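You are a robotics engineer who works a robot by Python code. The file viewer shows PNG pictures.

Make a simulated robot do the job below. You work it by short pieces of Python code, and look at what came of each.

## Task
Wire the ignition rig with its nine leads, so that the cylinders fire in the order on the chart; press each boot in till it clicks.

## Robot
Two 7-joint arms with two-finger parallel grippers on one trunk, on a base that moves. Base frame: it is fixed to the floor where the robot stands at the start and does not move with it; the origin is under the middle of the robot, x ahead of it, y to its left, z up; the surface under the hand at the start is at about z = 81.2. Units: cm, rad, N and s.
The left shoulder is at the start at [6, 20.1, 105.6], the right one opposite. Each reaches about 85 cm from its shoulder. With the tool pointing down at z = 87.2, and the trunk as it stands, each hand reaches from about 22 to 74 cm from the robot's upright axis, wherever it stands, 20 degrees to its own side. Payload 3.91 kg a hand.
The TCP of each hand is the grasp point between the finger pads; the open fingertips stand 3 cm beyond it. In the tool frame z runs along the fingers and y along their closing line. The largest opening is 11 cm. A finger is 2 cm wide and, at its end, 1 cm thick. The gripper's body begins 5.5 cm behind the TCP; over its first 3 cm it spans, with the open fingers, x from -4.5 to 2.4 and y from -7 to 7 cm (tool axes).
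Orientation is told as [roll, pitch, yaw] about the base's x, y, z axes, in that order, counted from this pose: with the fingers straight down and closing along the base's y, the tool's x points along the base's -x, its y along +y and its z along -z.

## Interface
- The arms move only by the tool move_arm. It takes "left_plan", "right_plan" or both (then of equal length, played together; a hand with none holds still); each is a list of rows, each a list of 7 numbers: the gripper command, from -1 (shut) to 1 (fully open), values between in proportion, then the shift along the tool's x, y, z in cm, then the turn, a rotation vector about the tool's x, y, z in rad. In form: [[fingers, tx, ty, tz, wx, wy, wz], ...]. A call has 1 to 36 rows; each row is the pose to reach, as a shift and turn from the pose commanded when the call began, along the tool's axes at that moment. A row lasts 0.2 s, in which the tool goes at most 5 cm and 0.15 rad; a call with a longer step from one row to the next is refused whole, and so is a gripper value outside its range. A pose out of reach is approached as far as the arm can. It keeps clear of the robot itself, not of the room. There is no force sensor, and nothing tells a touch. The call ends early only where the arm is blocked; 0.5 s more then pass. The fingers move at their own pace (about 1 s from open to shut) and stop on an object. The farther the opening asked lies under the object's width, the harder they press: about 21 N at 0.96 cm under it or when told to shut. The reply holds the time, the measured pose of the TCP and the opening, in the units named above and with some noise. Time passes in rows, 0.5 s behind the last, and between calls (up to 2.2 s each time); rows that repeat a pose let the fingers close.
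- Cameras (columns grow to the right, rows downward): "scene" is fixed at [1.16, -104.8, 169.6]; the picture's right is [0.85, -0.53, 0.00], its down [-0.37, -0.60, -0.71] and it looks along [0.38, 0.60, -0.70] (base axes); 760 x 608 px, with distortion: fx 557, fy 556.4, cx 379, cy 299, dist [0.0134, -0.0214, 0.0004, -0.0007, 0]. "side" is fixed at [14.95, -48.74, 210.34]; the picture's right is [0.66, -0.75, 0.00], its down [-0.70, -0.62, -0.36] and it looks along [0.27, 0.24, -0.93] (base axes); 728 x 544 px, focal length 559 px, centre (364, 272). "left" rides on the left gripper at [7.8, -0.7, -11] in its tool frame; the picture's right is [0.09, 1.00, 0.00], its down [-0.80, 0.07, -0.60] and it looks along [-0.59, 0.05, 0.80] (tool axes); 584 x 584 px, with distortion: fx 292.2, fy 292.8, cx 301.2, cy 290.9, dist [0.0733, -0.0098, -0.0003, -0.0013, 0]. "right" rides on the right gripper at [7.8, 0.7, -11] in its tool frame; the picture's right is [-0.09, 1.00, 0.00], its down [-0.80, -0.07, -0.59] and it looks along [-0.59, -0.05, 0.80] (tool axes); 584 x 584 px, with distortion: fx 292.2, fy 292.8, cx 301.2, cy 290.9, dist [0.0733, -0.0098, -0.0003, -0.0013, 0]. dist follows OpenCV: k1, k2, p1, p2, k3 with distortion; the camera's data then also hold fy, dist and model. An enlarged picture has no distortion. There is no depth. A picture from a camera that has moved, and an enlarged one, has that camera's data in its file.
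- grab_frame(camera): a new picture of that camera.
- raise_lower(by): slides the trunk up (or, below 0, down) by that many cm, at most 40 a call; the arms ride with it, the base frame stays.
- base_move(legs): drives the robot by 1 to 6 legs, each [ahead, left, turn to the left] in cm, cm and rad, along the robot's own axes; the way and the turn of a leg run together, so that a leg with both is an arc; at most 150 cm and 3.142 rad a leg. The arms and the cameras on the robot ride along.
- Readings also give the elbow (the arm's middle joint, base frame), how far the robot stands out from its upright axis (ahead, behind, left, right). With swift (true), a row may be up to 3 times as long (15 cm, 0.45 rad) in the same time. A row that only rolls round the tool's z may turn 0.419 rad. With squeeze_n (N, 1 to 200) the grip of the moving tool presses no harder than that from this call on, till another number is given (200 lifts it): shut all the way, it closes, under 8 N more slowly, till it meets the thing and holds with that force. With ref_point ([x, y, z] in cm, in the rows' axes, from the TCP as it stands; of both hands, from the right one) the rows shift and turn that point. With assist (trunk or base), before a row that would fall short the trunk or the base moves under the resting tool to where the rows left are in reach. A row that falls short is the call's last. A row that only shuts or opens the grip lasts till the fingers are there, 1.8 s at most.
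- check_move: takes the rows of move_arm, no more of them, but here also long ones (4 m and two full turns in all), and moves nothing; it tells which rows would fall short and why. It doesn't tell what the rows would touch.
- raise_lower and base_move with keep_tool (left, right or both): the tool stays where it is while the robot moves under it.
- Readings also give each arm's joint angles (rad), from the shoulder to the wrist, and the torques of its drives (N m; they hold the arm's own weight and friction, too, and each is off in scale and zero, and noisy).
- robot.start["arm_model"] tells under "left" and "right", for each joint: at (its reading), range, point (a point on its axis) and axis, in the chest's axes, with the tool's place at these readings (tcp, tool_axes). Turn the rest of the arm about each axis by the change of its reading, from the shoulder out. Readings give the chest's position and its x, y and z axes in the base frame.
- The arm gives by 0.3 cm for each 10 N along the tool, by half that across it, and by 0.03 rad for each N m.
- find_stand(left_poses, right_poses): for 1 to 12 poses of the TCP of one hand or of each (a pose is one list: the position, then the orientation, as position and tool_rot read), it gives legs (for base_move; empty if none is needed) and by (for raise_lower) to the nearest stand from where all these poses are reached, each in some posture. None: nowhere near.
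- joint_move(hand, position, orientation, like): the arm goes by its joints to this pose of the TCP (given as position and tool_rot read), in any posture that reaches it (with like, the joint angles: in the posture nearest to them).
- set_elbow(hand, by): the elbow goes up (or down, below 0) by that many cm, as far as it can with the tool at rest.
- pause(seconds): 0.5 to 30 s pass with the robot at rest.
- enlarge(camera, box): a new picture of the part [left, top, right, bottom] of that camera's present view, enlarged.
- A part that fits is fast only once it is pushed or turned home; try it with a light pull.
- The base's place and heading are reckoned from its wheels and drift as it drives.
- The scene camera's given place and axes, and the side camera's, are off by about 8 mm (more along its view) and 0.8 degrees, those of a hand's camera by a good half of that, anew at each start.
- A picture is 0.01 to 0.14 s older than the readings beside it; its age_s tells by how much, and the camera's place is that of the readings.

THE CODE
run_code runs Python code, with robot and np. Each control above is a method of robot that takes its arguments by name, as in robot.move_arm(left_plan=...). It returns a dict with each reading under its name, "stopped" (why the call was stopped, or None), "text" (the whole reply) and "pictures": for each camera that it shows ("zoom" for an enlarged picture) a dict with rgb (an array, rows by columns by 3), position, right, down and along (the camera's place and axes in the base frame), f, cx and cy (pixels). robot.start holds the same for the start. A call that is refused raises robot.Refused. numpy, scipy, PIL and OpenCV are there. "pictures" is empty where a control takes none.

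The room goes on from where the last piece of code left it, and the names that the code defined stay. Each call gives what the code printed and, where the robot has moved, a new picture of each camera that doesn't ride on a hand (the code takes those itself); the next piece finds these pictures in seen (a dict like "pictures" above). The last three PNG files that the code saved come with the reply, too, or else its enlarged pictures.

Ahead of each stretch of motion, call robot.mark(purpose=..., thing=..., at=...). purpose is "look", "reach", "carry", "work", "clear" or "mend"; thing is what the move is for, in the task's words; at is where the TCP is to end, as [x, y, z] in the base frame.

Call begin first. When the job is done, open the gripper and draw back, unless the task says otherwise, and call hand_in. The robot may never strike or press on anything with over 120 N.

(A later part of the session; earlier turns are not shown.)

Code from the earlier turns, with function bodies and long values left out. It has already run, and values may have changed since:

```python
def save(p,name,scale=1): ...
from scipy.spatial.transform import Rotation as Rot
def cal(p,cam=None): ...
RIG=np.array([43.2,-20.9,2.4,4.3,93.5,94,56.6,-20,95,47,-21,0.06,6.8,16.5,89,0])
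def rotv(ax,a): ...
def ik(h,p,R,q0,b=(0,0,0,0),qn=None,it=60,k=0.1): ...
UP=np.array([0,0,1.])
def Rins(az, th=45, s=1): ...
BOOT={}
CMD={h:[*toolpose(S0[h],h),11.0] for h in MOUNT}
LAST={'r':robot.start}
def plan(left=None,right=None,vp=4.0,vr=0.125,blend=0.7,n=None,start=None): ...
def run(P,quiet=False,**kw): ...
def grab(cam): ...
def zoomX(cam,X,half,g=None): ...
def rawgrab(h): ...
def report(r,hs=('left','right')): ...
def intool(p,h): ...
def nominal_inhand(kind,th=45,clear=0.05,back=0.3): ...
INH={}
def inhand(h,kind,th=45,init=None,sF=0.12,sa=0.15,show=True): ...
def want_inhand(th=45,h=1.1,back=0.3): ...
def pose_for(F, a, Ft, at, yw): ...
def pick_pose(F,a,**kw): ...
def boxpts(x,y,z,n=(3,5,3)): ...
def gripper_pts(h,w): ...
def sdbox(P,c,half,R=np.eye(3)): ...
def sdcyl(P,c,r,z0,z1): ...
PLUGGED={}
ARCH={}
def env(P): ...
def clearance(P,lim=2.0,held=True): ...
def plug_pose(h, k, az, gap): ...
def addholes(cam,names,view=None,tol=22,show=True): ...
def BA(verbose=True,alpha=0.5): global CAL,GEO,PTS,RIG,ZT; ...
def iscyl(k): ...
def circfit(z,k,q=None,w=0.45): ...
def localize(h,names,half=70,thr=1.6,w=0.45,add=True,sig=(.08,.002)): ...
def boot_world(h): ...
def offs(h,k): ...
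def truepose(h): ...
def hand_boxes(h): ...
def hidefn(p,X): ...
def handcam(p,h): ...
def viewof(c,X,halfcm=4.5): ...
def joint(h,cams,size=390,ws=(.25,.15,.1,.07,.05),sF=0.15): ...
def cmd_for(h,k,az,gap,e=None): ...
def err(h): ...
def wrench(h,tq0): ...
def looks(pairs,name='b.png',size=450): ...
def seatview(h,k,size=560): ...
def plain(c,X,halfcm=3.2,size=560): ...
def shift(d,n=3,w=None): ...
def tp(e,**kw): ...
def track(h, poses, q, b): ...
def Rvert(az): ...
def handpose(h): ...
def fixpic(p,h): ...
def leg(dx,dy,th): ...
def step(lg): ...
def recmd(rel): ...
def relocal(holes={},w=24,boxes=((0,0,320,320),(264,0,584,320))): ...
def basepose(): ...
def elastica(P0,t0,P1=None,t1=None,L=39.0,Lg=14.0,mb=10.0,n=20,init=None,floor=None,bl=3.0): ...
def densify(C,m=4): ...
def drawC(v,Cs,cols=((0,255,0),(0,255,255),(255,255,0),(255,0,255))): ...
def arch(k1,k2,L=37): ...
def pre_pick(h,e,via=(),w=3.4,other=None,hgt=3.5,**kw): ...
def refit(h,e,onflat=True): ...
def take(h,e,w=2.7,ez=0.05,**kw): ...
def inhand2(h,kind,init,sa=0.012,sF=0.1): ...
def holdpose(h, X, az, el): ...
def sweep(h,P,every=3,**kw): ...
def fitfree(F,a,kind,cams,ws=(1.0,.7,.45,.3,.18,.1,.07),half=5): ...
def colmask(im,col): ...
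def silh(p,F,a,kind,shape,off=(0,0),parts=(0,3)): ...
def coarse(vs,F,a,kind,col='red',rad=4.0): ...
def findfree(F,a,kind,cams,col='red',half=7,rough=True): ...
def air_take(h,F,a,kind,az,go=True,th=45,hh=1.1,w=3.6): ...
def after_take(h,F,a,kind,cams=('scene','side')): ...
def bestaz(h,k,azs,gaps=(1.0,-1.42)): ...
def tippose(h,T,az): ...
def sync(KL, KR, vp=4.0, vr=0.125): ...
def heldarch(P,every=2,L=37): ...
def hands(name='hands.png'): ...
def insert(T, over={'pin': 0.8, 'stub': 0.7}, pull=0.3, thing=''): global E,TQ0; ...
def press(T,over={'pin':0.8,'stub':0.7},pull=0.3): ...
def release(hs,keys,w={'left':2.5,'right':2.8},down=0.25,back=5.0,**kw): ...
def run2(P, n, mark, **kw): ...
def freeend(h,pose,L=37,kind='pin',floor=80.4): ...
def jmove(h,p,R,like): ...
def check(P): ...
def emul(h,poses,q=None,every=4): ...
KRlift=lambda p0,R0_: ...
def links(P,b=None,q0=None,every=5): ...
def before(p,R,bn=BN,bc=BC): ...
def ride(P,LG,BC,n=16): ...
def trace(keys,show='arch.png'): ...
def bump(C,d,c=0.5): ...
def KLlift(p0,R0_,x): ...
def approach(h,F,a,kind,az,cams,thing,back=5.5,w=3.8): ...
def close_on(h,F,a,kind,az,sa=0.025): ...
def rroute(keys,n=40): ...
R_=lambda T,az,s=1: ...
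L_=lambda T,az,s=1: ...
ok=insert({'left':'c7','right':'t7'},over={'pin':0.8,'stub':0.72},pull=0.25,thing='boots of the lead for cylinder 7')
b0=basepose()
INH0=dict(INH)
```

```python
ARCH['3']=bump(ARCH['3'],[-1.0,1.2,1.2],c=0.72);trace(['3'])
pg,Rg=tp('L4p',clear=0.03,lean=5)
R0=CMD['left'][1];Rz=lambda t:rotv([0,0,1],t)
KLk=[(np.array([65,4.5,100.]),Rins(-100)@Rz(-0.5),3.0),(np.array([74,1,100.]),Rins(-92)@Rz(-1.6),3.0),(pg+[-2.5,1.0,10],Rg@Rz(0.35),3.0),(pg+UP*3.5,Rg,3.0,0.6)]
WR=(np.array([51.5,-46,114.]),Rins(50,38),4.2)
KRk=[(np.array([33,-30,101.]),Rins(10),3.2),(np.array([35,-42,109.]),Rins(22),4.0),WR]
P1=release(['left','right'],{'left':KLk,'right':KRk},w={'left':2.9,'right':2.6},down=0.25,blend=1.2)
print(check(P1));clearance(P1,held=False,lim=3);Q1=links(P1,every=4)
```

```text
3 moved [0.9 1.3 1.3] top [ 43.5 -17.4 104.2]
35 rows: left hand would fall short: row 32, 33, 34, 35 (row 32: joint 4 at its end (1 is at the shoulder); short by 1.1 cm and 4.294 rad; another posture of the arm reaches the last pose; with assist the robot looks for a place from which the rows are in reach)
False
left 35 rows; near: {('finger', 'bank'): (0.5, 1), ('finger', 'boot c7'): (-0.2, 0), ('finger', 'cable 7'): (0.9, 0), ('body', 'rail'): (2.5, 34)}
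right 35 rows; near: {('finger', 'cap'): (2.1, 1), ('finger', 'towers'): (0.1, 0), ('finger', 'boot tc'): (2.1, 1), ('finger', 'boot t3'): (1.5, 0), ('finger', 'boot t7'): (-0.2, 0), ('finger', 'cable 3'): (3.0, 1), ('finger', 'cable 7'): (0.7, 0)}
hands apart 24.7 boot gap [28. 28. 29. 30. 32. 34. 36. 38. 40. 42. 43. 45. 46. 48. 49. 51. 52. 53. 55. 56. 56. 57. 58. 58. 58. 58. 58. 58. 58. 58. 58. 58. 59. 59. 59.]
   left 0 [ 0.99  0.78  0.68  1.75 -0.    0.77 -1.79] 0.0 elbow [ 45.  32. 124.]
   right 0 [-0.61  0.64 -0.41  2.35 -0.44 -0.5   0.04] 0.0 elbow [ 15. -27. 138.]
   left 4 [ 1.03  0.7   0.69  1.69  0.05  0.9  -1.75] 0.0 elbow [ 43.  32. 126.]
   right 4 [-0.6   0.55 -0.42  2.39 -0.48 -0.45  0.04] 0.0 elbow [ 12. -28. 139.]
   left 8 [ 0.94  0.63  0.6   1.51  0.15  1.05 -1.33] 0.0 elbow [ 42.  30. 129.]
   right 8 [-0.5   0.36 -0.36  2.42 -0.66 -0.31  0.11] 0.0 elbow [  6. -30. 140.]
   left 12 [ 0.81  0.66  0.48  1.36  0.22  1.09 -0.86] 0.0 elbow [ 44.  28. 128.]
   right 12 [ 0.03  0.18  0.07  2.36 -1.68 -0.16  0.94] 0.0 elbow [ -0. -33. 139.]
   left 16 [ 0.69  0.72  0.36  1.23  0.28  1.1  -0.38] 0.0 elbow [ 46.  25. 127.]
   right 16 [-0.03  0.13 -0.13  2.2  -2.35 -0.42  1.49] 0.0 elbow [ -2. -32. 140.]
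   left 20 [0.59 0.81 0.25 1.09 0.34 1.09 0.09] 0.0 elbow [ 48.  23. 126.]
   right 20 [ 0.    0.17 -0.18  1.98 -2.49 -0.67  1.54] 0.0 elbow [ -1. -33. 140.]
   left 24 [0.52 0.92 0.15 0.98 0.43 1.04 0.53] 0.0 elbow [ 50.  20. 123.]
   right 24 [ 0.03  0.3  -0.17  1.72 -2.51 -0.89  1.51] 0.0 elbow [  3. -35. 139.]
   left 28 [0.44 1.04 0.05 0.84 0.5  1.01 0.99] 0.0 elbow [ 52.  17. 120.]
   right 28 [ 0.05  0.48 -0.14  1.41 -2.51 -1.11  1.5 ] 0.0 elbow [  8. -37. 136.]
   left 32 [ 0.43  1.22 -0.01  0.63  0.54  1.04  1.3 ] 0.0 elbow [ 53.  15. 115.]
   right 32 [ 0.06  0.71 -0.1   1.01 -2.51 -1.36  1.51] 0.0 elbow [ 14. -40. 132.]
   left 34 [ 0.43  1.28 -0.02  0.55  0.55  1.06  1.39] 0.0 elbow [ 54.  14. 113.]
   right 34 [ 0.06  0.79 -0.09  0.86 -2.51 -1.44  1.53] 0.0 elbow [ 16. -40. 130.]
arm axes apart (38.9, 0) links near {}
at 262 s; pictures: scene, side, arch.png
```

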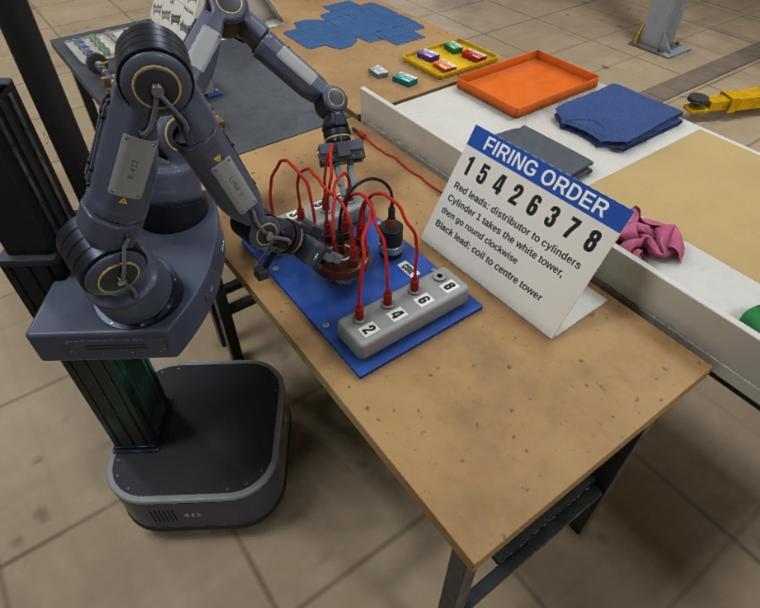

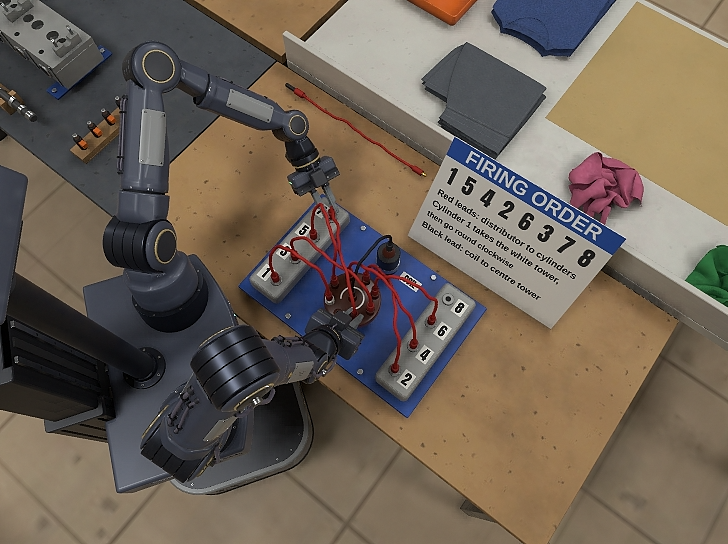

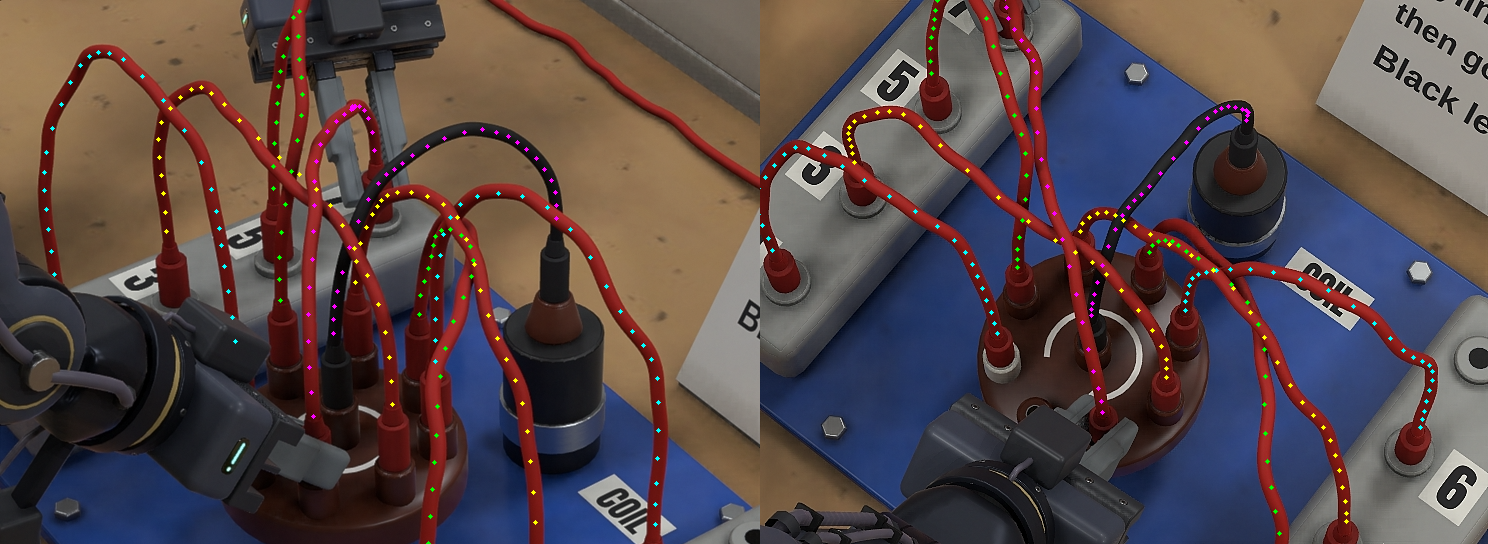

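```python
def rows(h,poses):
    p0,R0_,_=CMD[h];out=[];prev=np.zeros(3)
    for p,R,w in poses:
        v=Rot.from_matrix(R0_.T@R).as_rotvec();n_=np.linalg.norm(v)
        if n_>1.5:
            v2=v*(1-2*np.pi/n_)
            if np.linalg.norm(v2-prev)<np.linalg.norm(v-prev): v=v2
        prev=v;out.append([float(np.clip(2*w/11-1,-1,1)),*map(float,R0_.T@(p-p0)),*map(float,v)])
    return out
WR=(np.array([52.5,-46,110.5]),Rins(58),4.2)
KRk=[(np.array([33.5,-29,100.5]),Rins(24),3.2),(np.array([33.5,-40,106.]),Rins(42),4.0),(np.array([42,-47,109.5]),Rins(52),4.2),WR]
P1=release(['left','right'],{'left':KLk,'right':KRk},w={'left':2.9,'right':2.6},down=0.25,blend=1.2)
print(check(P1));clearance(P1,held=False,lim=3);Q1=links(P1,every=3)
```

```text
35 rows: every row is in reach
True
left 35 rows; near: {('finger', 'bank'): (0.5, 1), ('finger', 'boot c7'): (-0.2, 0), ('finger', 'cable 7'): (0.9, 0), ('body', 'rail'): (2.5, 34)}
right 35 rows; near: {('finger', 'cap'): (2.1, 1), ('finger', 'towers'): (0.1, 0), ('finger', 'boot tc'): (2.1, 1), ('finger', 'boot t3'): (1.5, 0), ('finger', 'boot t7'): (-0.2, 0), ('finger', 'cable 3'): (3.0, 1), ('finger', 'cable 7'): (0.7, 0), ('finger', 'cable 2'): (2.9, 16)}
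hands apart 24.7 boot gap [28. 28. 29. 30. 32. 34. 36. 38. 40. 41. 43. 44. 46. 47. 49. 50. 52. 53. 54. 56. 56. 57. 58. 58. 58. 59. 59. 58. 58. 58. 57. 57. 57. 57. 57.]
   left 0 [ 0.99  0.78  0.68  1.75 -0.    0.77 -1.79] 0.0 elbow [ 45.  32. 124.]
   right 0 [-0.61  0.64 -0.41  2.35 -0.44 -0.5   0.04] 0.0 elbow [ 15. -27. 138.]
   left 3 [ 1.02  0.73  0.69  1.72  0.02  0.85 -1.79] 0.0 elbow [ 44.  32. 125.]
   right 3 [-0.6   0.59 -0.41  2.37 -0.47 -0.47  0.04] 0.0 elbow [ 14. -28. 138.]
   left 6 [ 1.    0.65  0.66  1.61  0.1   0.99 -1.57] 0.0 elbow [ 42.  31. 128.]
   right 6 [-0.54  0.46 -0.38  2.41 -0.6  -0.38  0.07] 0.0 elbow [  9. -29. 139.]
   left 9 [ 0.91  0.63  0.57  1.47  0.17  1.07 -1.21] 0.0 elbow [ 43.  30. 129.]
   right 9 [-0.24  0.31 -0.14  2.39 -1.07 -0.25  0.34] 0.0 elbow [  4. -33. 139.]
   left 12 [ 0.81  0.66  0.48  1.36  0.22  1.09 -0.86] 0.0 elbow [ 44.  28. 128.]
   right 12 [-0.02  0.23 -0.04  2.31 -2.   -0.34  1.07] 0.0 elbow [  1. -34. 139.]
   left 15 [ 0.72  0.71  0.39  1.26  0.26  1.1  -0.5 ] 0.0 elbow [ 45.  26. 127.]
   right 15 [-0.01  0.21 -0.16  2.16 -2.33 -0.6   1.24] 0.0 elbow [  1. -34. 139.]
   left 18 [ 0.64  0.76  0.3   1.15  0.3   1.11 -0.14] 0.0 elbow [ 47.  24. 127.]
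   right 18 [ 0.03  0.26 -0.21  1.96 -2.47 -0.85  1.25] 0.0 elbow [  2. -34. 139.]
   left 21 [0.57 0.83 0.22 1.07 0.36 1.08 0.2 ] 0.0 elbow [ 48.  22. 125.]
   right 21 [ 0.05  0.34 -0.23  1.74 -2.53 -1.05  1.25] 0.0 elbow [  4. -36. 138.]
   left 24 [0.52 0.92 0.15 0.98 0.43 1.04 0.53] 0.0 elbow [ 50.  20. 123.]
   right 24 [ 0.02  0.47 -0.29  1.5  -2.52 -1.22  1.25] 0.0 elbow [  8. -37. 137.]
   left 27 [0.46 1.01 0.07 0.88 0.48 1.01 0.88] 0.0 elbow [ 51.  18. 121.]
   right 27 [ 0.    0.6  -0.3   1.26 -2.51 -1.36  1.29] 0.0 elbow [ 12. -38. 134.]
   left 30 [0.43 1.12 0.02 0.74 0.52 1.02 1.16] 0.0 elbow [ 52.  16. 118.]
   right 30 [-0.01  0.75 -0.28  1.01 -2.51 -1.46  1.35] 0.0 elbow [ 16. -39. 132.]
   left 33 [ 0.43  1.26 -0.02  0.57  0.55  1.06  1.36] 0.0 elbow [ 53.  14. 113.]
   right 33 [-0.01  0.9  -0.26  0.73 -2.5  -1.56  1.44] 0.0 elbow [ 20. -39. 128.]
   left 34 [ 0.43  1.28 -0.02  0.55  0.55  1.06  1.39] 0.0 elbow [ 54.  14. 113.]
   right 34 [-0.01  0.93 -0.26  0.69 -2.5  -1.58  1.45] 0.0 elbow [ 20. -39. 127.]
arm axes apart (38.9, 0) links near {}
at 262 s; pictures: scene, side
```

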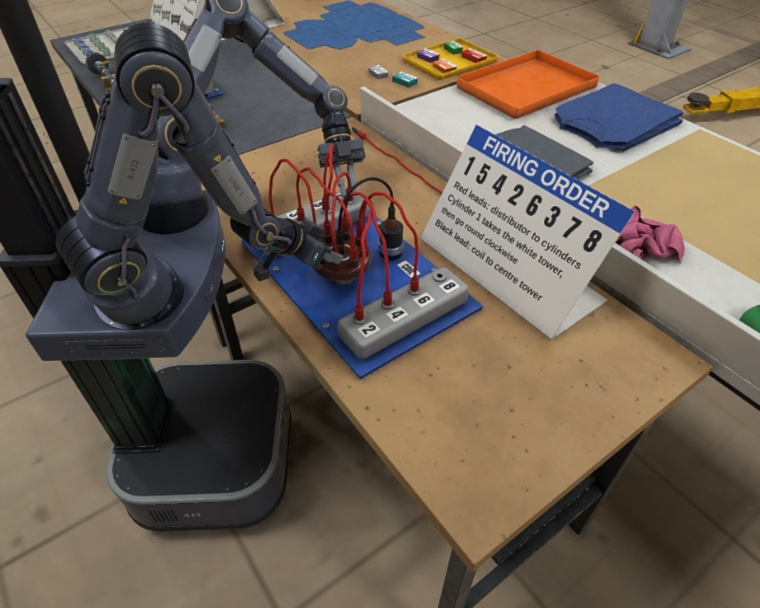

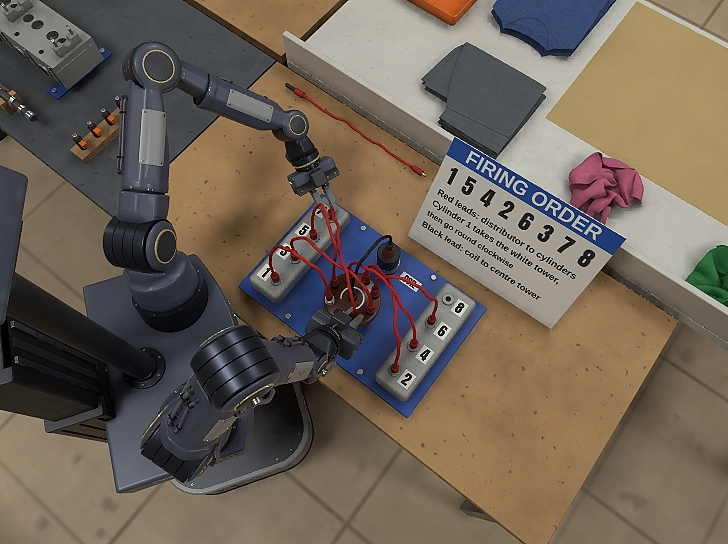

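```python
INH0=dict(INH);CMD0={h:list(CMD[h]) for h in CMD}
try:
    Fp,ap=BOOT['L4p'];INH.clear();INH['left']=(Rg.T@(Fp-pg),Rg.T@ap,'pin');print(INH['left'])
    CMD['left']=[pg,Rg,0.0];CMD['right']=list(WR)
    def KLlift4(p0,R0_):
        return [(p0+[-0.5,0.5,4],R0_,0,.6),(*holdpose('left',[76,0,104],88,34),0,.65),(*holdpose('left',[67,1,118],70,50),0,.65),(*holdpose('left',[57,-3,126],38,57),0,.62),(*holdpose('left',[50,-12,130],2,59),0,.6),(*holdpose('left',[45.5,-24,130],-38,59),0,.5)]
    P2=plan(left=KLlift4(pg,Rg),blend=1.3);print(len(P2['left']));clearance(P2,lim=4);Q2=links(P2,q0=Q1,every=4);sweep('left',P2,kind='stub',L=36)
    Fh,ah,Ch=freeend('left',P2['left'][-1],kind='stub',L=36)
    ph,Rh=pose_for(Fh,ah,*want_inhand(h=1.1),Rins(60)[:,1]);print('hand-over',Fh,ah,ph)
    CMD['left']=list(P2['left'][-1])
    P3=plan(right=[(ph-Rh[:,2]*5.5,Rh,3.8),(ph,Rh,2.8)],vp=3);clearance(P3,held=False,lim=5);Q3=links(P3,q0=Q2,every=2)
    INH['right']=(Rh.T@(Fh-ph),Rh.T@ah,'stub');CMD['right']=[ph,Rh,0.0]
    KL=[L_([41,-21.5,112],-18),L_([38.6,-20.7,99],-8,.8),(*plug_pose('left','t8',-6,0.9),0,.4)]
    KR=[R_([59.6,-37,96],68),R_([59.3,-37,91.5],73,.8),(*plug_pose('right','c8',73,1.0),0,.4)]
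    P4=plan(**sync(KL,KR),blend=1.0);clearance(P4,lim=2.5);Q4=links(P4,q0=Q3,every=3);heldarch(P4,L=36)
    pe=plug_pose('right','c8',73,-4.4)
finally:
    INH.clear();INH.update(INH0);CMD.update(CMD0)
Pc={'right':P1['right'][::3]+[P1['right'][-1]]+P3['right'][::2]+[P3['right'][-1]]+P4['right'][::3]+[P4['right'][-1],[*pe,0]]};check(Pc)
Pc={'left':P1['left'][::3]+[P1['left'][-1],[pg,Rg,0]]+P2['left'][::4]+[P2['left'][-1]]+P4['left'][::3]+[P4['left'][-1]]};check(Pc)
```

```text
(array([ 0.75 , -0.   ,  3.675]), array([0.707, 0.   , 0.707]), 'pin')
45
left 45 rows; near: {('finger', 'table'): (0.9, 0), ('body', 'rail'): (2.7, 0), ('held', 'table'): (1.8, 0)}
   left 0 [ 0.45  1.33 -0.02  0.53  0.55  1.05  1.36] 0.0 elbow [ 54.  14. 111.]
   left 4 [ 0.31  1.04 -0.15  0.78  0.43  1.08  1.51] 0.0 elbow [ 51.  13. 121.]
   left 8 [ 0.1   0.86 -0.33  0.83  0.21  1.3   1.7 ] 0.0 elbow [ 47.  11. 128.]
   left 12 [-0.1   0.71 -0.42  0.89  0.    1.49  1.71] 0.0 elbow [ 42.  10. 133.]
   left 16 [-0.31  0.55 -0.45  0.98 -0.2   1.63  1.63] 0.0 elbow [ 37.  10. 137.]
   left 20 [-0.49  0.42 -0.41  1.1  -0.34  1.68  1.5 ] 0.0 elbow [ 33.  13. 140.]
   left 24 [-0.68  0.34 -0.41  1.16 -0.41  1.73  1.36] 0.0 elbow [ 30.  14. 141.]
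   left 28 [-0.83  0.33 -0.42  1.16 -0.41  1.73  1.18] 0.0 elbow [ 28.  14. 141.]
   left 32 [-0.94  0.36 -0.44  1.13 -0.37  1.73  0.98] 0.0 elbow [ 27.  13. 141.]
   left 36 [-0.97  0.42 -0.43  1.08 -0.31  1.7   0.79] 0.0 elbow [ 27.  11. 141.]
   left 40 [-0.97  0.48 -0.4   1.01 -0.26  1.68  0.59] 0.0 elbow [ 27.   9. 141.]
   left 44 [-0.95  0.54 -0.36  0.95 -0.22  1.67  0.43] 0.0 elbow [ 27.   7. 140.]
arm axes apart (30.0, 44) links near {}
0 free end [81.6 32.3 78.7] [-0.06  0.88  0.47] {}
3 free end [80.3 33.6 79.6] [-0.05  0.98  0.21] {}
6 free end [78.7 33.8 80.9] [-0.02  0.99 -0.16] {}
9 free end [77.4 31.3 82.4] [ 0.03  0.83 -0.56] {}
12 free end [76.1 24.6 83.6] [ 0.07  0.47 -0.88] {}
15 free end [73.  16.  86.2] [ 0.03  0.1  -0.99] {}
18 free end [72.  14.1 91.1] [ 0.05  0.1  -0.99] {}
21 free end [71.  10.6 94.7] [ 0.07  0.08 -0.99] {}
24 free end [70.1  5.7 97.6] [ 0.09  0.07 -0.99] {}
27 free end [69.4 -0.5 99.3] [ 0.11  0.04 -0.99] {}
30 free end [ 68.   -7.3 100.8] [ 0.11  0.02 -0.99] {}
33 free end [ 66.3 -14.  101.6] [ 0.12 -0.   -0.99] {}
36 free end [ 64.7 -20.2 101.7] [ 0.11 -0.03 -0.99] {}
39 free end [ 62.6 -26.4 101.7] [ 0.11 -0.05 -0.99] {}
42 free end [ 59.8 -32.2 101.7] [ 0.1  -0.07 -0.99] {}
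44 free end [ 58.7 -34.3 101.7] [ 0.09 -0.07 -0.99] {}
hand-over [ 58.658 -34.28  101.686] [ 0.092 -0.072 -0.993] [ 57.507 -35.553 104.822]
right 7 rows; near: {('finger', 'cable 6'): (2.7, 4), ('body', 'cable 6'): (2.7, 6)}
   right 0 [-0.03  0.91 -0.26  0.74 -2.51 -1.54  1.43] 0.0 elbow [ 20. -39. 128.]
   right 2 [-0.12  0.87 -0.25  0.91 -2.51 -1.37  1.37] 0.0 elbow [ 20. -37. 130.]
   right 4 [-0.18  0.89 -0.24  0.99 -2.5  -1.24  1.34] 0.0 elbow [ 21. -36. 130.]
   right 6 [-0.19  0.92 -0.23  1.01 -2.49 -1.19  1.33] 0.0 elbow [ 22. -35. 129.]
arm axes apart (24.4, 6) links near {}
left 16 rows; near: {('finger', 'cable 1'): (1.8, 15), ('finger', 'cable 7'): (1.6, 12), ('finger', 'boot t1'): (1.3, 15), ('finger', 'boot t7'): (1.2, 15), ('held', 'towers'): (0.9, 15)}
right 16 rows; near: {('body', 'cable 6'): (1.9, 15), ('held', 'bank'): (1.5, 15)}
hands apart 19.7 boot gap [29. 28. 28. 28. 28. 27. 27. 27. 27. 27. 27. 26. 26. 26. 26. 26.]
   left 0 [-1.    0.49 -0.37  1.06 -0.26  1.58  0.5 ] 0.0 elbow [ 26.   8. 141.]
   right 0 [-0.18  0.94 -0.23  0.97 -2.5  -1.21  1.34] 0.0 elbow [ 22. -35. 129.]
   left 3 [-1.26  0.36 -0.47  1.6  -0.58  1.15  1.01] 0.0 elbow [ 23.  13. 142.]
   right 3 [-0.13  1.07 -0.22  0.74 -2.51 -1.41  1.37] 0.0 elbow [ 25. -37. 125.]
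   left 6 [-1.44  0.46 -0.57  1.91 -0.87  0.94  1.61] 0.0 elbow [ 20.  11. 142.]
   right 6 [-0.08  1.22 -0.22  0.5  -2.51 -1.57  1.38] 0.0 elbow [ 27. -37. 120.]
   left 9 [-1.47  0.68 -0.58  2.01 -0.89  0.81  1.93] 0.0 elbow [ 16.   4. 140.]
   right 9 [-0.06  1.29 -0.22  0.44 -2.51 -1.6   1.33] 0.0 elbow [ 27. -38. 118.]
   left 12 [-1.46  0.85 -0.59  2.04 -0.91  0.69  2.1 ] 0.0 elbow [ 14.  -1. 138.]
   right 12 [-0.05  1.32 -0.22  0.45 -2.51 -1.58  1.29] 0.0 elbow [ 28. -38. 117.]
   left 15 [-1.45  0.95 -0.59  2.05 -0.93  0.61  2.19] 0.0 elbow [ 13.  -3. 136.]
   right 15 [-0.04  1.33 -0.22  0.47 -2.51 -1.55  1.27] 0.0 elbow [ 28. -38. 116.]
arm axes apart (13.2, 13) links near {}
[(0, 131, {}), (2, 128, {}), (4, 124, {}), (6, 119, {}), (8, 114, {}), (10, 111, {}), (12, 108, {'cable 6': 0.5}), (14, 106, {'cable 6': 0.3, 'cable 4': 0.5}), (15, 106, {'cable 2': 1.4, 'cable 6': 0.5, 'cable 4': 0.1})]
26 rows: every row is in reach
34 rows: left hand would fall short: row 31, 32, 33, 34 (row 31: the arm would meet the other arm; short by 0.4 cm and 0.0 rad; the last pose is in reach with the trunk moved by -10.0 cm; with assist the robot looks for a place from which the rows are in reach)
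at 262 s; pictures: scene, side
```

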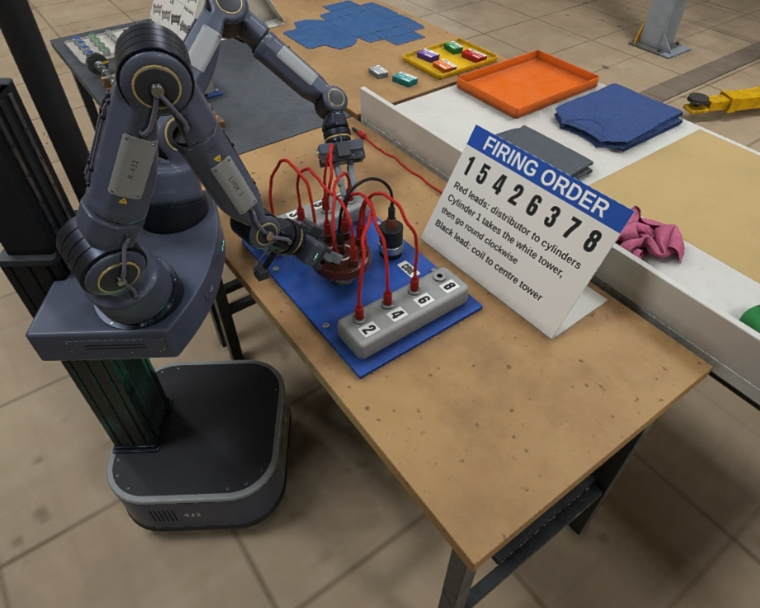

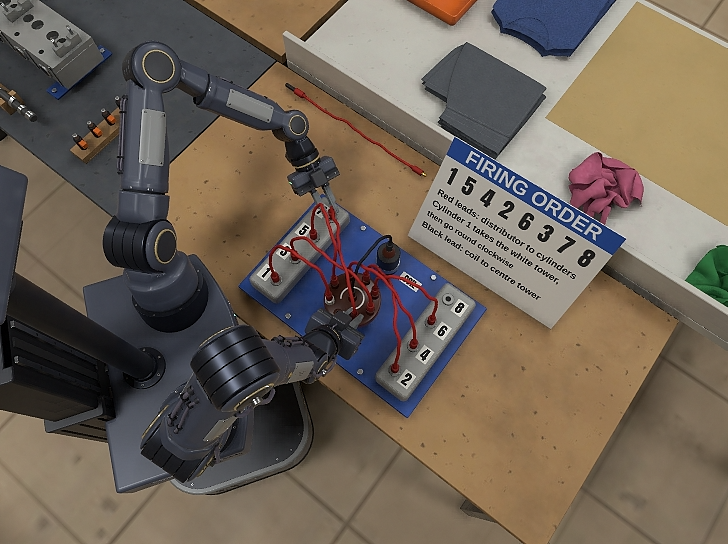

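```python
INH0=dict(INH);INH['left']=(Rg.T@(Fp-pg),Rg.T@ap,'pin');pl=plug_pose('left','t8',-6,-2.2);INH.update(INH0)
Ls=P1['left'][2::4]+[P1['left'][-1],[pg,Rg,0]];Rs=P1['right'][2::4]+[P1['right'][-1]]*2
x=P2['left'][3::5]+[P2['left'][-1]];Ls+=x;Rs+=[P1['right'][-1]]*len(x)
x=[P3['right'][3],P3['right'][-1]];Rs+=x;Ls+=[P2['left'][-1]]*2
Ls+=P4['left'][1::2]+[[*pl,0]];Rs+=P4['right'][1::2]+[[*pe,0]]
print(len(Ls),len(Rs));check({'left':Ls,'right':Rs})
```

```text
32 32
32 rows: every row is in reach
at 262 s; pictures: scene, side
```

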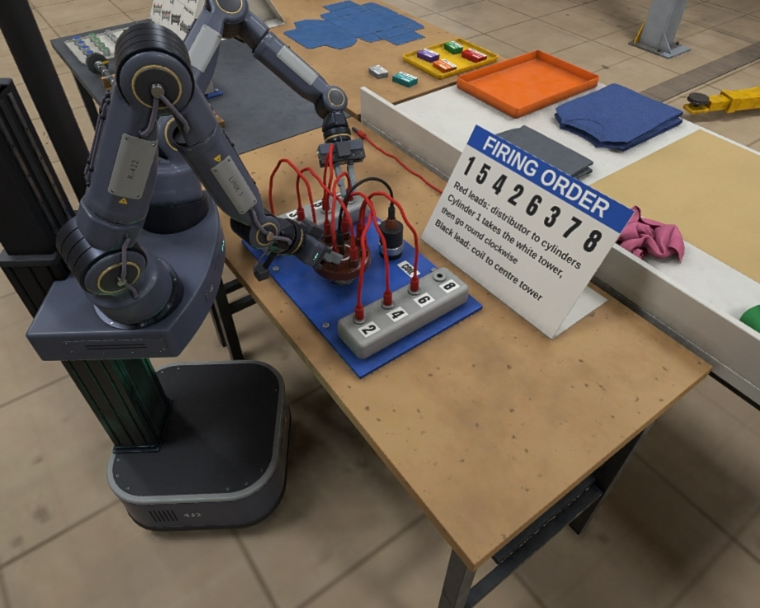

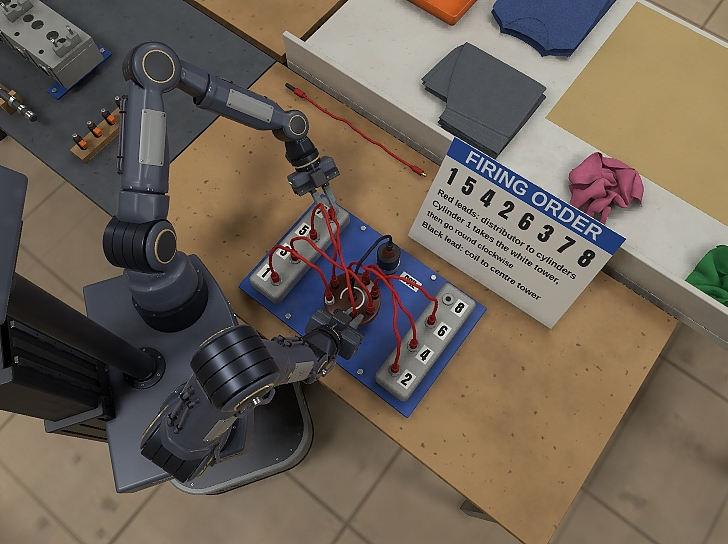

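```python
Rr=rotv(UP,RIG[11]);c=np.array([112.5,-15,85]);ys=np.linspace(-10,50,25)
edge=lambda dz,dx=-20:np.array([c+Rr@[dx,y,dz] for y in ys])
V=[cal(zoomX('scene',[88,0,85],70)),cal(zoomX('side',[88,0,85],70))]
G=pg+np.vstack([gripper_pts('left',2.6)[k] for k in('body',)])@Rg.T
save(np.hstack([drawC(v,[edge(5.5),edge(-5),G[::2]])[:544] for v in V]),'b.png')
```

```text
at 262 s; pictures: b.png
```

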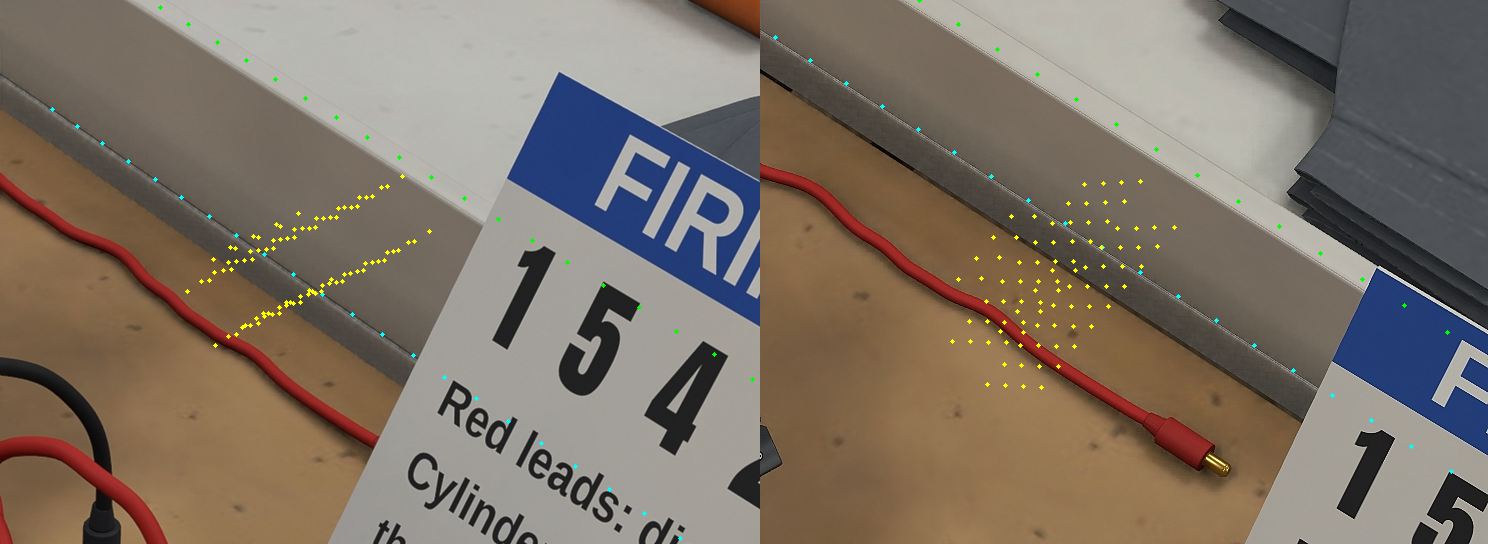

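```python
assert check(P1)
robot.mark(purpose='reach',thing='red lead for cylinder 8',at=list(map(float,pg)))
run(P1);INH.clear()
save(refit('left','L4p'),'b.png');hands()
```

```text
35 rows: every row is in reach
t 270.4 stopped None chest [5.17, 0.55, 108.43]
left [84.003 -5.539 86.626] d [-0.073  0.229  0.277] dr [-0.5 -5.4  3.6] w 2.95 df [0.09 0.16 0.07] 
   q [0.436, 1.272, -0.019, 0.55, 0.553, 1.061, 1.382] el [53.4, 15.1, 113.21] 
   tq [-5.84, -19.59, 1.92, -5.61, 0.73, 0.02, -0.04]
right [ 52.291 -45.883 110.738] d [-0.209  0.117  0.238] dr [-1.4  7.2  1.7] w 4.19 df [-0.04  0.03 -0.3 ] 
   q [-0.019, 0.925, -0.257, 0.688, -2.512, -1.585, 1.457] el [20.66, -39.01, 127.72] 
   tq [-5.12, -19.13, 1.31, -6.19, 1.13, -0.16, 0.02]
L4p moved [ 0.    -0.012  0.004] 0.2
at 270 s; pictures: scene, side, b.png, hands.png
```

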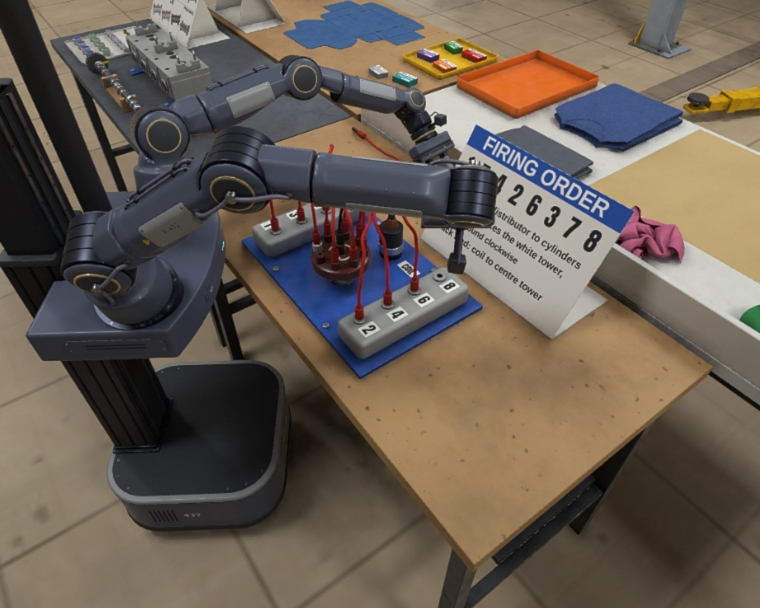

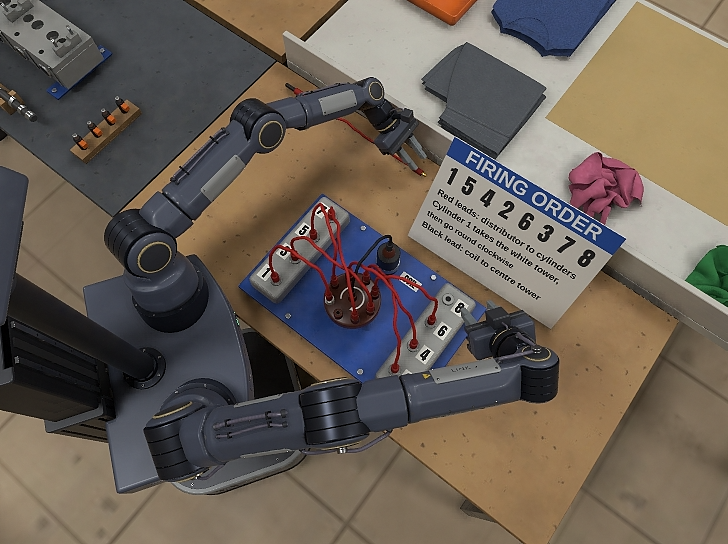

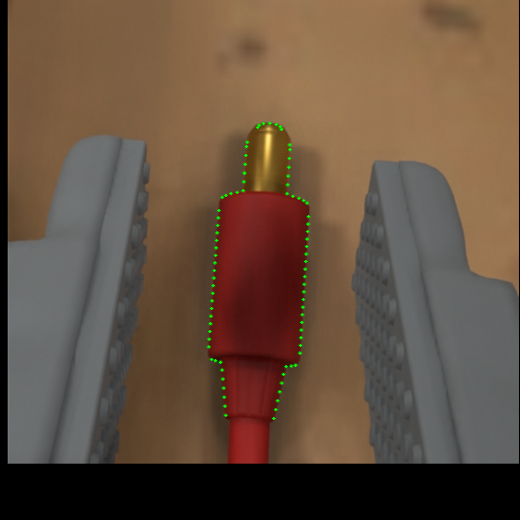

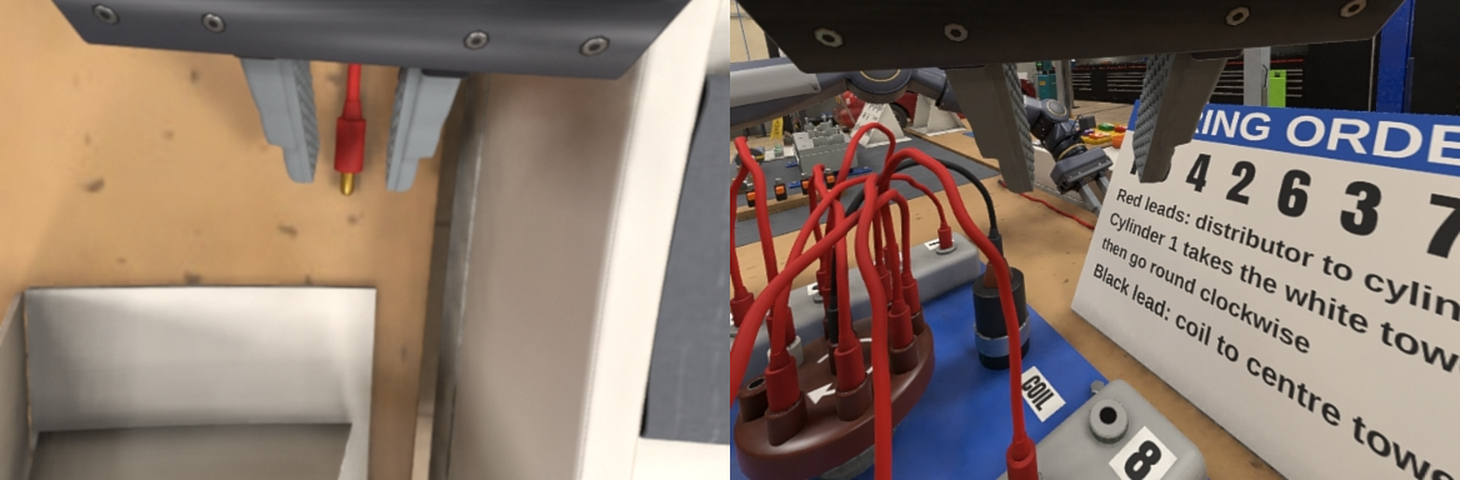

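```python
tq0=np.array(LAST['r']['left_joint torques'])
save(take('left','L4p',w=2.4,ez=0.0,lean=5),'b.png');print(wrench('left',tq0))
```

```text
t 272.2 stopped None chest [5.16, 0.54, 108.43]
left [84.136 -5.848 82.875] d [-0.005  0.163  0.298] dr [-2.9 -2.   3.3] w 1.42 df [ 0.   -0.05  0.11] 
   q [0.454, 1.377, -0.014, 0.449, 0.555, 1.072, 1.372] el [53.73, 14.22, 109.87] 
   tq [-6.6, -18.86, 1.31, -6.04, 0.61, 0.02, 0.02]
corner z 80.06
left in hand F [ 0.686 -0.024  3.535] a [ 0.708 -0.007  0.706] tilt 44.9 off-axis -0.07 along -0.07
[-0.524  0.497  0.966]
at 272 s; pictures: scene, side, b.png
```

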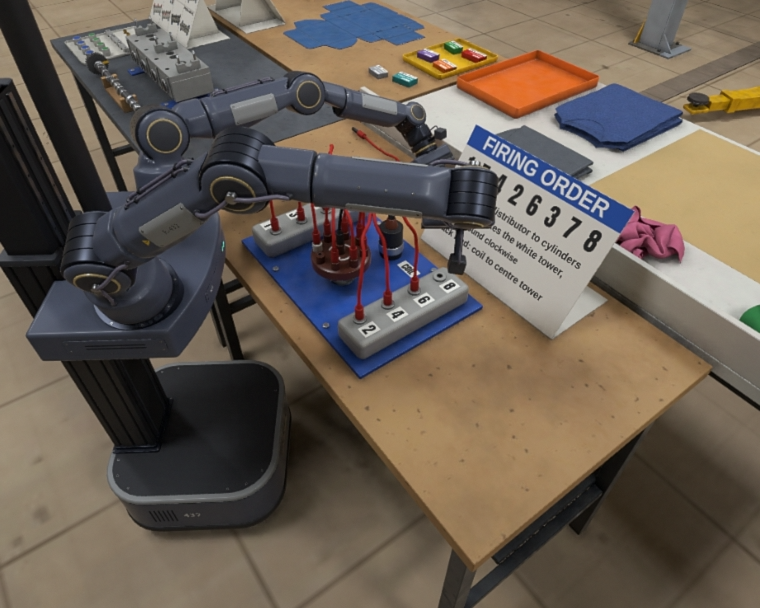

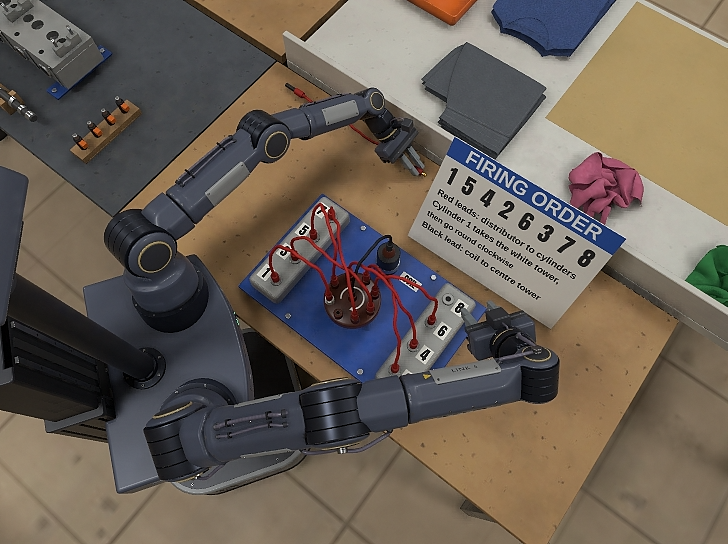

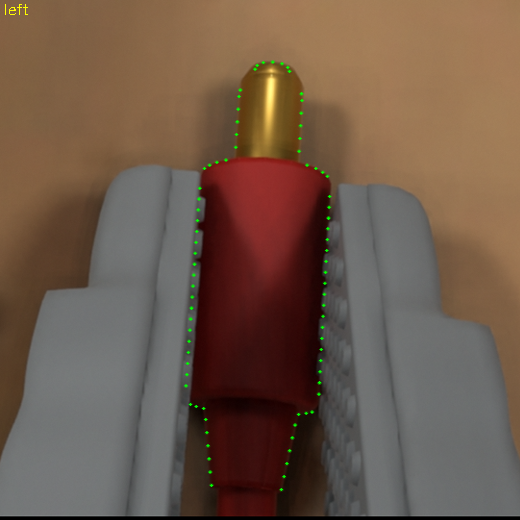

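```python
def KLlift4(p0,R0_):
    return [(p0+[-0.5,0.5,4],R0_,0,.7),(*holdpose('left',[76,0,104],88,34),0,.8),(*holdpose('left',[67,1,118],70,50),0,.75),(*holdpose('left',[57.5,-3,126],38,57),0,.75),(*holdpose('left',[51,-12,130],2,59),0,.75),(*holdpose('left',[47,-21.5,130],-28,59),0,.65),(*holdpose('left',[46,-24.5,130],-38,59),0,.4)]
P2=plan(left=KLlift4(*CMD['left'][:2]),blend=1.3,n=36);print(check(P2));clearance(P2,lim=4);Q2=links(P2,every=6);sweep('left',P2,kind='stub',L=36,every=2)
rw=np.array(rows('left',P2['left']));print(np.linalg.norm(np.diff(rw[:,1:4],axis=0),axis=1).round(1),[round(Rot.from_matrix(a[1].T@b[1]).magnitude(),2) for a,b in zip(P2['left'],P2['left'][1:])])
```

```text
36 rows: every row is in reach
True
left 36 rows; near: {('finger', 'table'): (0.9, 0), ('body', 'rail'): (2.7, 0), ('held', 'table'): (1.8, 0)}
   left 0 [ 0.44  1.34 -0.02  0.51  0.55  1.06  1.38] 0.0 elbow [ 54.  14. 111.]
   left 6 [ 0.11  0.88 -0.32  0.82  0.22  1.29  1.69] 0.0 elbow [ 47.  11. 128.]
   left 12 [-0.27  0.59 -0.45  0.96 -0.16  1.61  1.64] 0.0 elbow [ 38.  10. 136.]
   left 18 [-0.62  0.37 -0.4   1.14 -0.4   1.72  1.38] 0.0 elbow [ 31.  14. 140.]
   left 24 [-0.86  0.36 -0.39  1.12 -0.39  1.73  1.02] 0.0 elbow [ 28.  13. 141.]
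   left 30 [-0.92  0.48 -0.34  1.01 -0.3   1.69  0.64] 0.0 elbow [ 27.   9. 141.]
   left 35 [-0.91  0.55 -0.3   0.92 -0.24  1.68  0.44] 0.0 elbow [ 28.   7. 140.]
arm axes apart (29.6, 35) links near {}
0 free end [81.4 32.3 78.7] [-0.06  0.88  0.47] {}
2 free end [80.3 33.4 79.4] [-0.05  0.97  0.25] {}
4 free end [79.  34.  80.6] [-0.03  1.   -0.05] {}
6 free end [77.8 32.8 81.8] [ 0.01  0.92 -0.4 ] {}
8 free end [77.  29.  82.9] [ 0.06  0.7  -0.71] {}
10 free end [75.3 21.7 83.8] [ 0.06  0.32 -0.94] {}
12 free end [72.9 15.9 86.6] [ 0.03  0.1  -0.99] {}
14 free end [72.2 14.3 90.8] [ 0.05  0.1  -0.99] {}
16 free end [71.6 11.4 93.9] [ 0.07  0.09 -0.99] {}
18 free end [70.9  7.5 96.7] [ 0.09  0.07 -0.99] {}
20 free end [70.4  2.4 98.5] [ 0.1   0.05 -0.99] {}
22 free end [69.7 -3.3 99.9] [ 0.11  0.03 -0.99] {}
24 free end [ 68.4  -9.4 101.1] [ 0.12  0.01 -0.99] {}
26 free end [ 66.8 -15.5 101.6] [ 0.12 -0.01 -0.99] {}
28 free end [ 65.1 -21.4 101.7] [ 0.11 -0.03 -0.99] {}
30 free end [ 62.9 -26.9 101.7] [ 0.11 -0.05 -0.99] {}
32 free end [ 60.9 -31.3 101.7] [ 0.1  -0.06 -0.99] {}
34 free end [ 59.5 -34.2 101.7] [ 0.09 -0.07 -0.99] {}
35 free end [ 59.2 -34.8 101.7] [ 0.09 -0.07 -0.99] {}
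[2.6 3.2 3.3 3.3 3.4 3.3 3.3 3.2 3.2 3.1 3.1 2.9 2.7 2.4 2.3 2.3 2.3 2.1 1.9 1.8 1.8 1.7 1.7 1.7 1.6 1.5 1.5 1.5 1.5 1.4 1.2 1.  0.9 0.6 0.3] [0.03, 0.06, 0.09, 0.1, 0.1, 0.1, 0.09, 0.08, 0.08, 0.08, 0.08, 0.08, 0.09, 0.09, 0.1, 0.1, 0.1, 0.1, 0.1, 0.1, 0.1, 0.1, 0.1, 0.1, 0.09, 0.09, 0.09, 0.09, 0.08, 0.08, 0.07, 0.06, 0.06, 0.04, 0.02]
at 272 s; pictures: scene, side
```

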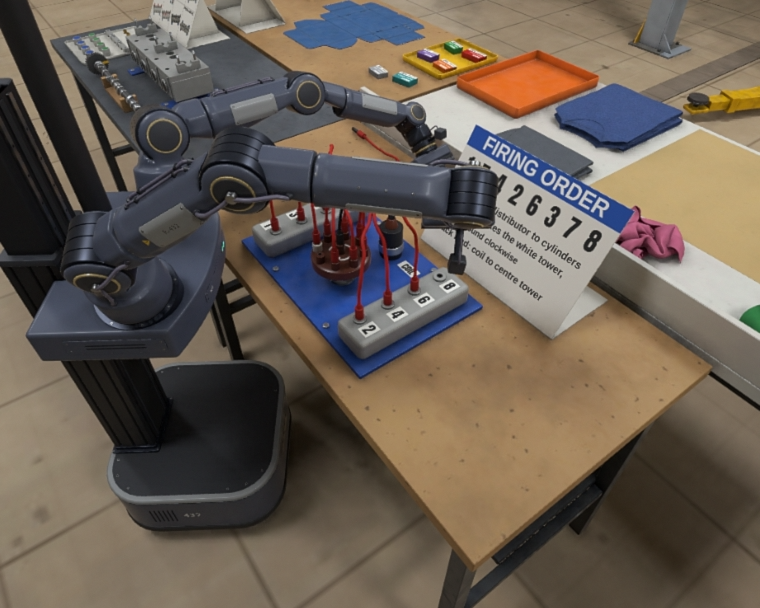

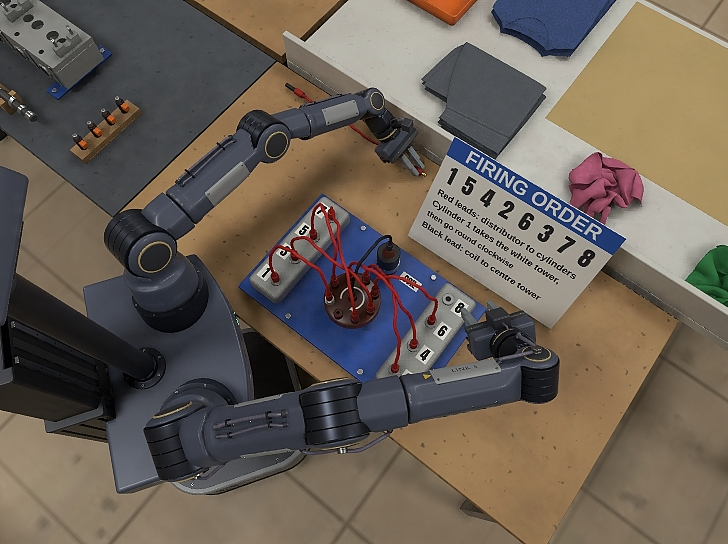

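```python
robot.mark(purpose='carry',thing='red lead for cylinder 8',at=list(map(float,P2['left'][-1][0])))
run(P2);hands()
```

```text
t 280.6 stopped None chest [5.07, 0.35, 108.44]
left [ 44.208 -23.015 130.657] d [-0.098  0.157  0.319] dr [-9.5 -0.7  6.4] w 1.48 df [-0.1   0.21  0.07] 
   q [-0.761, 0.524, -0.007, 0.93, -0.4, 1.703, 0.524] el [30.22, 8.59, 140.08] 
   tq [-2.81, -9.4, 1.32, -6.62, -0.17, -0.23, 0.0]
at 281 s; pictures: scene, side, hands.png
```

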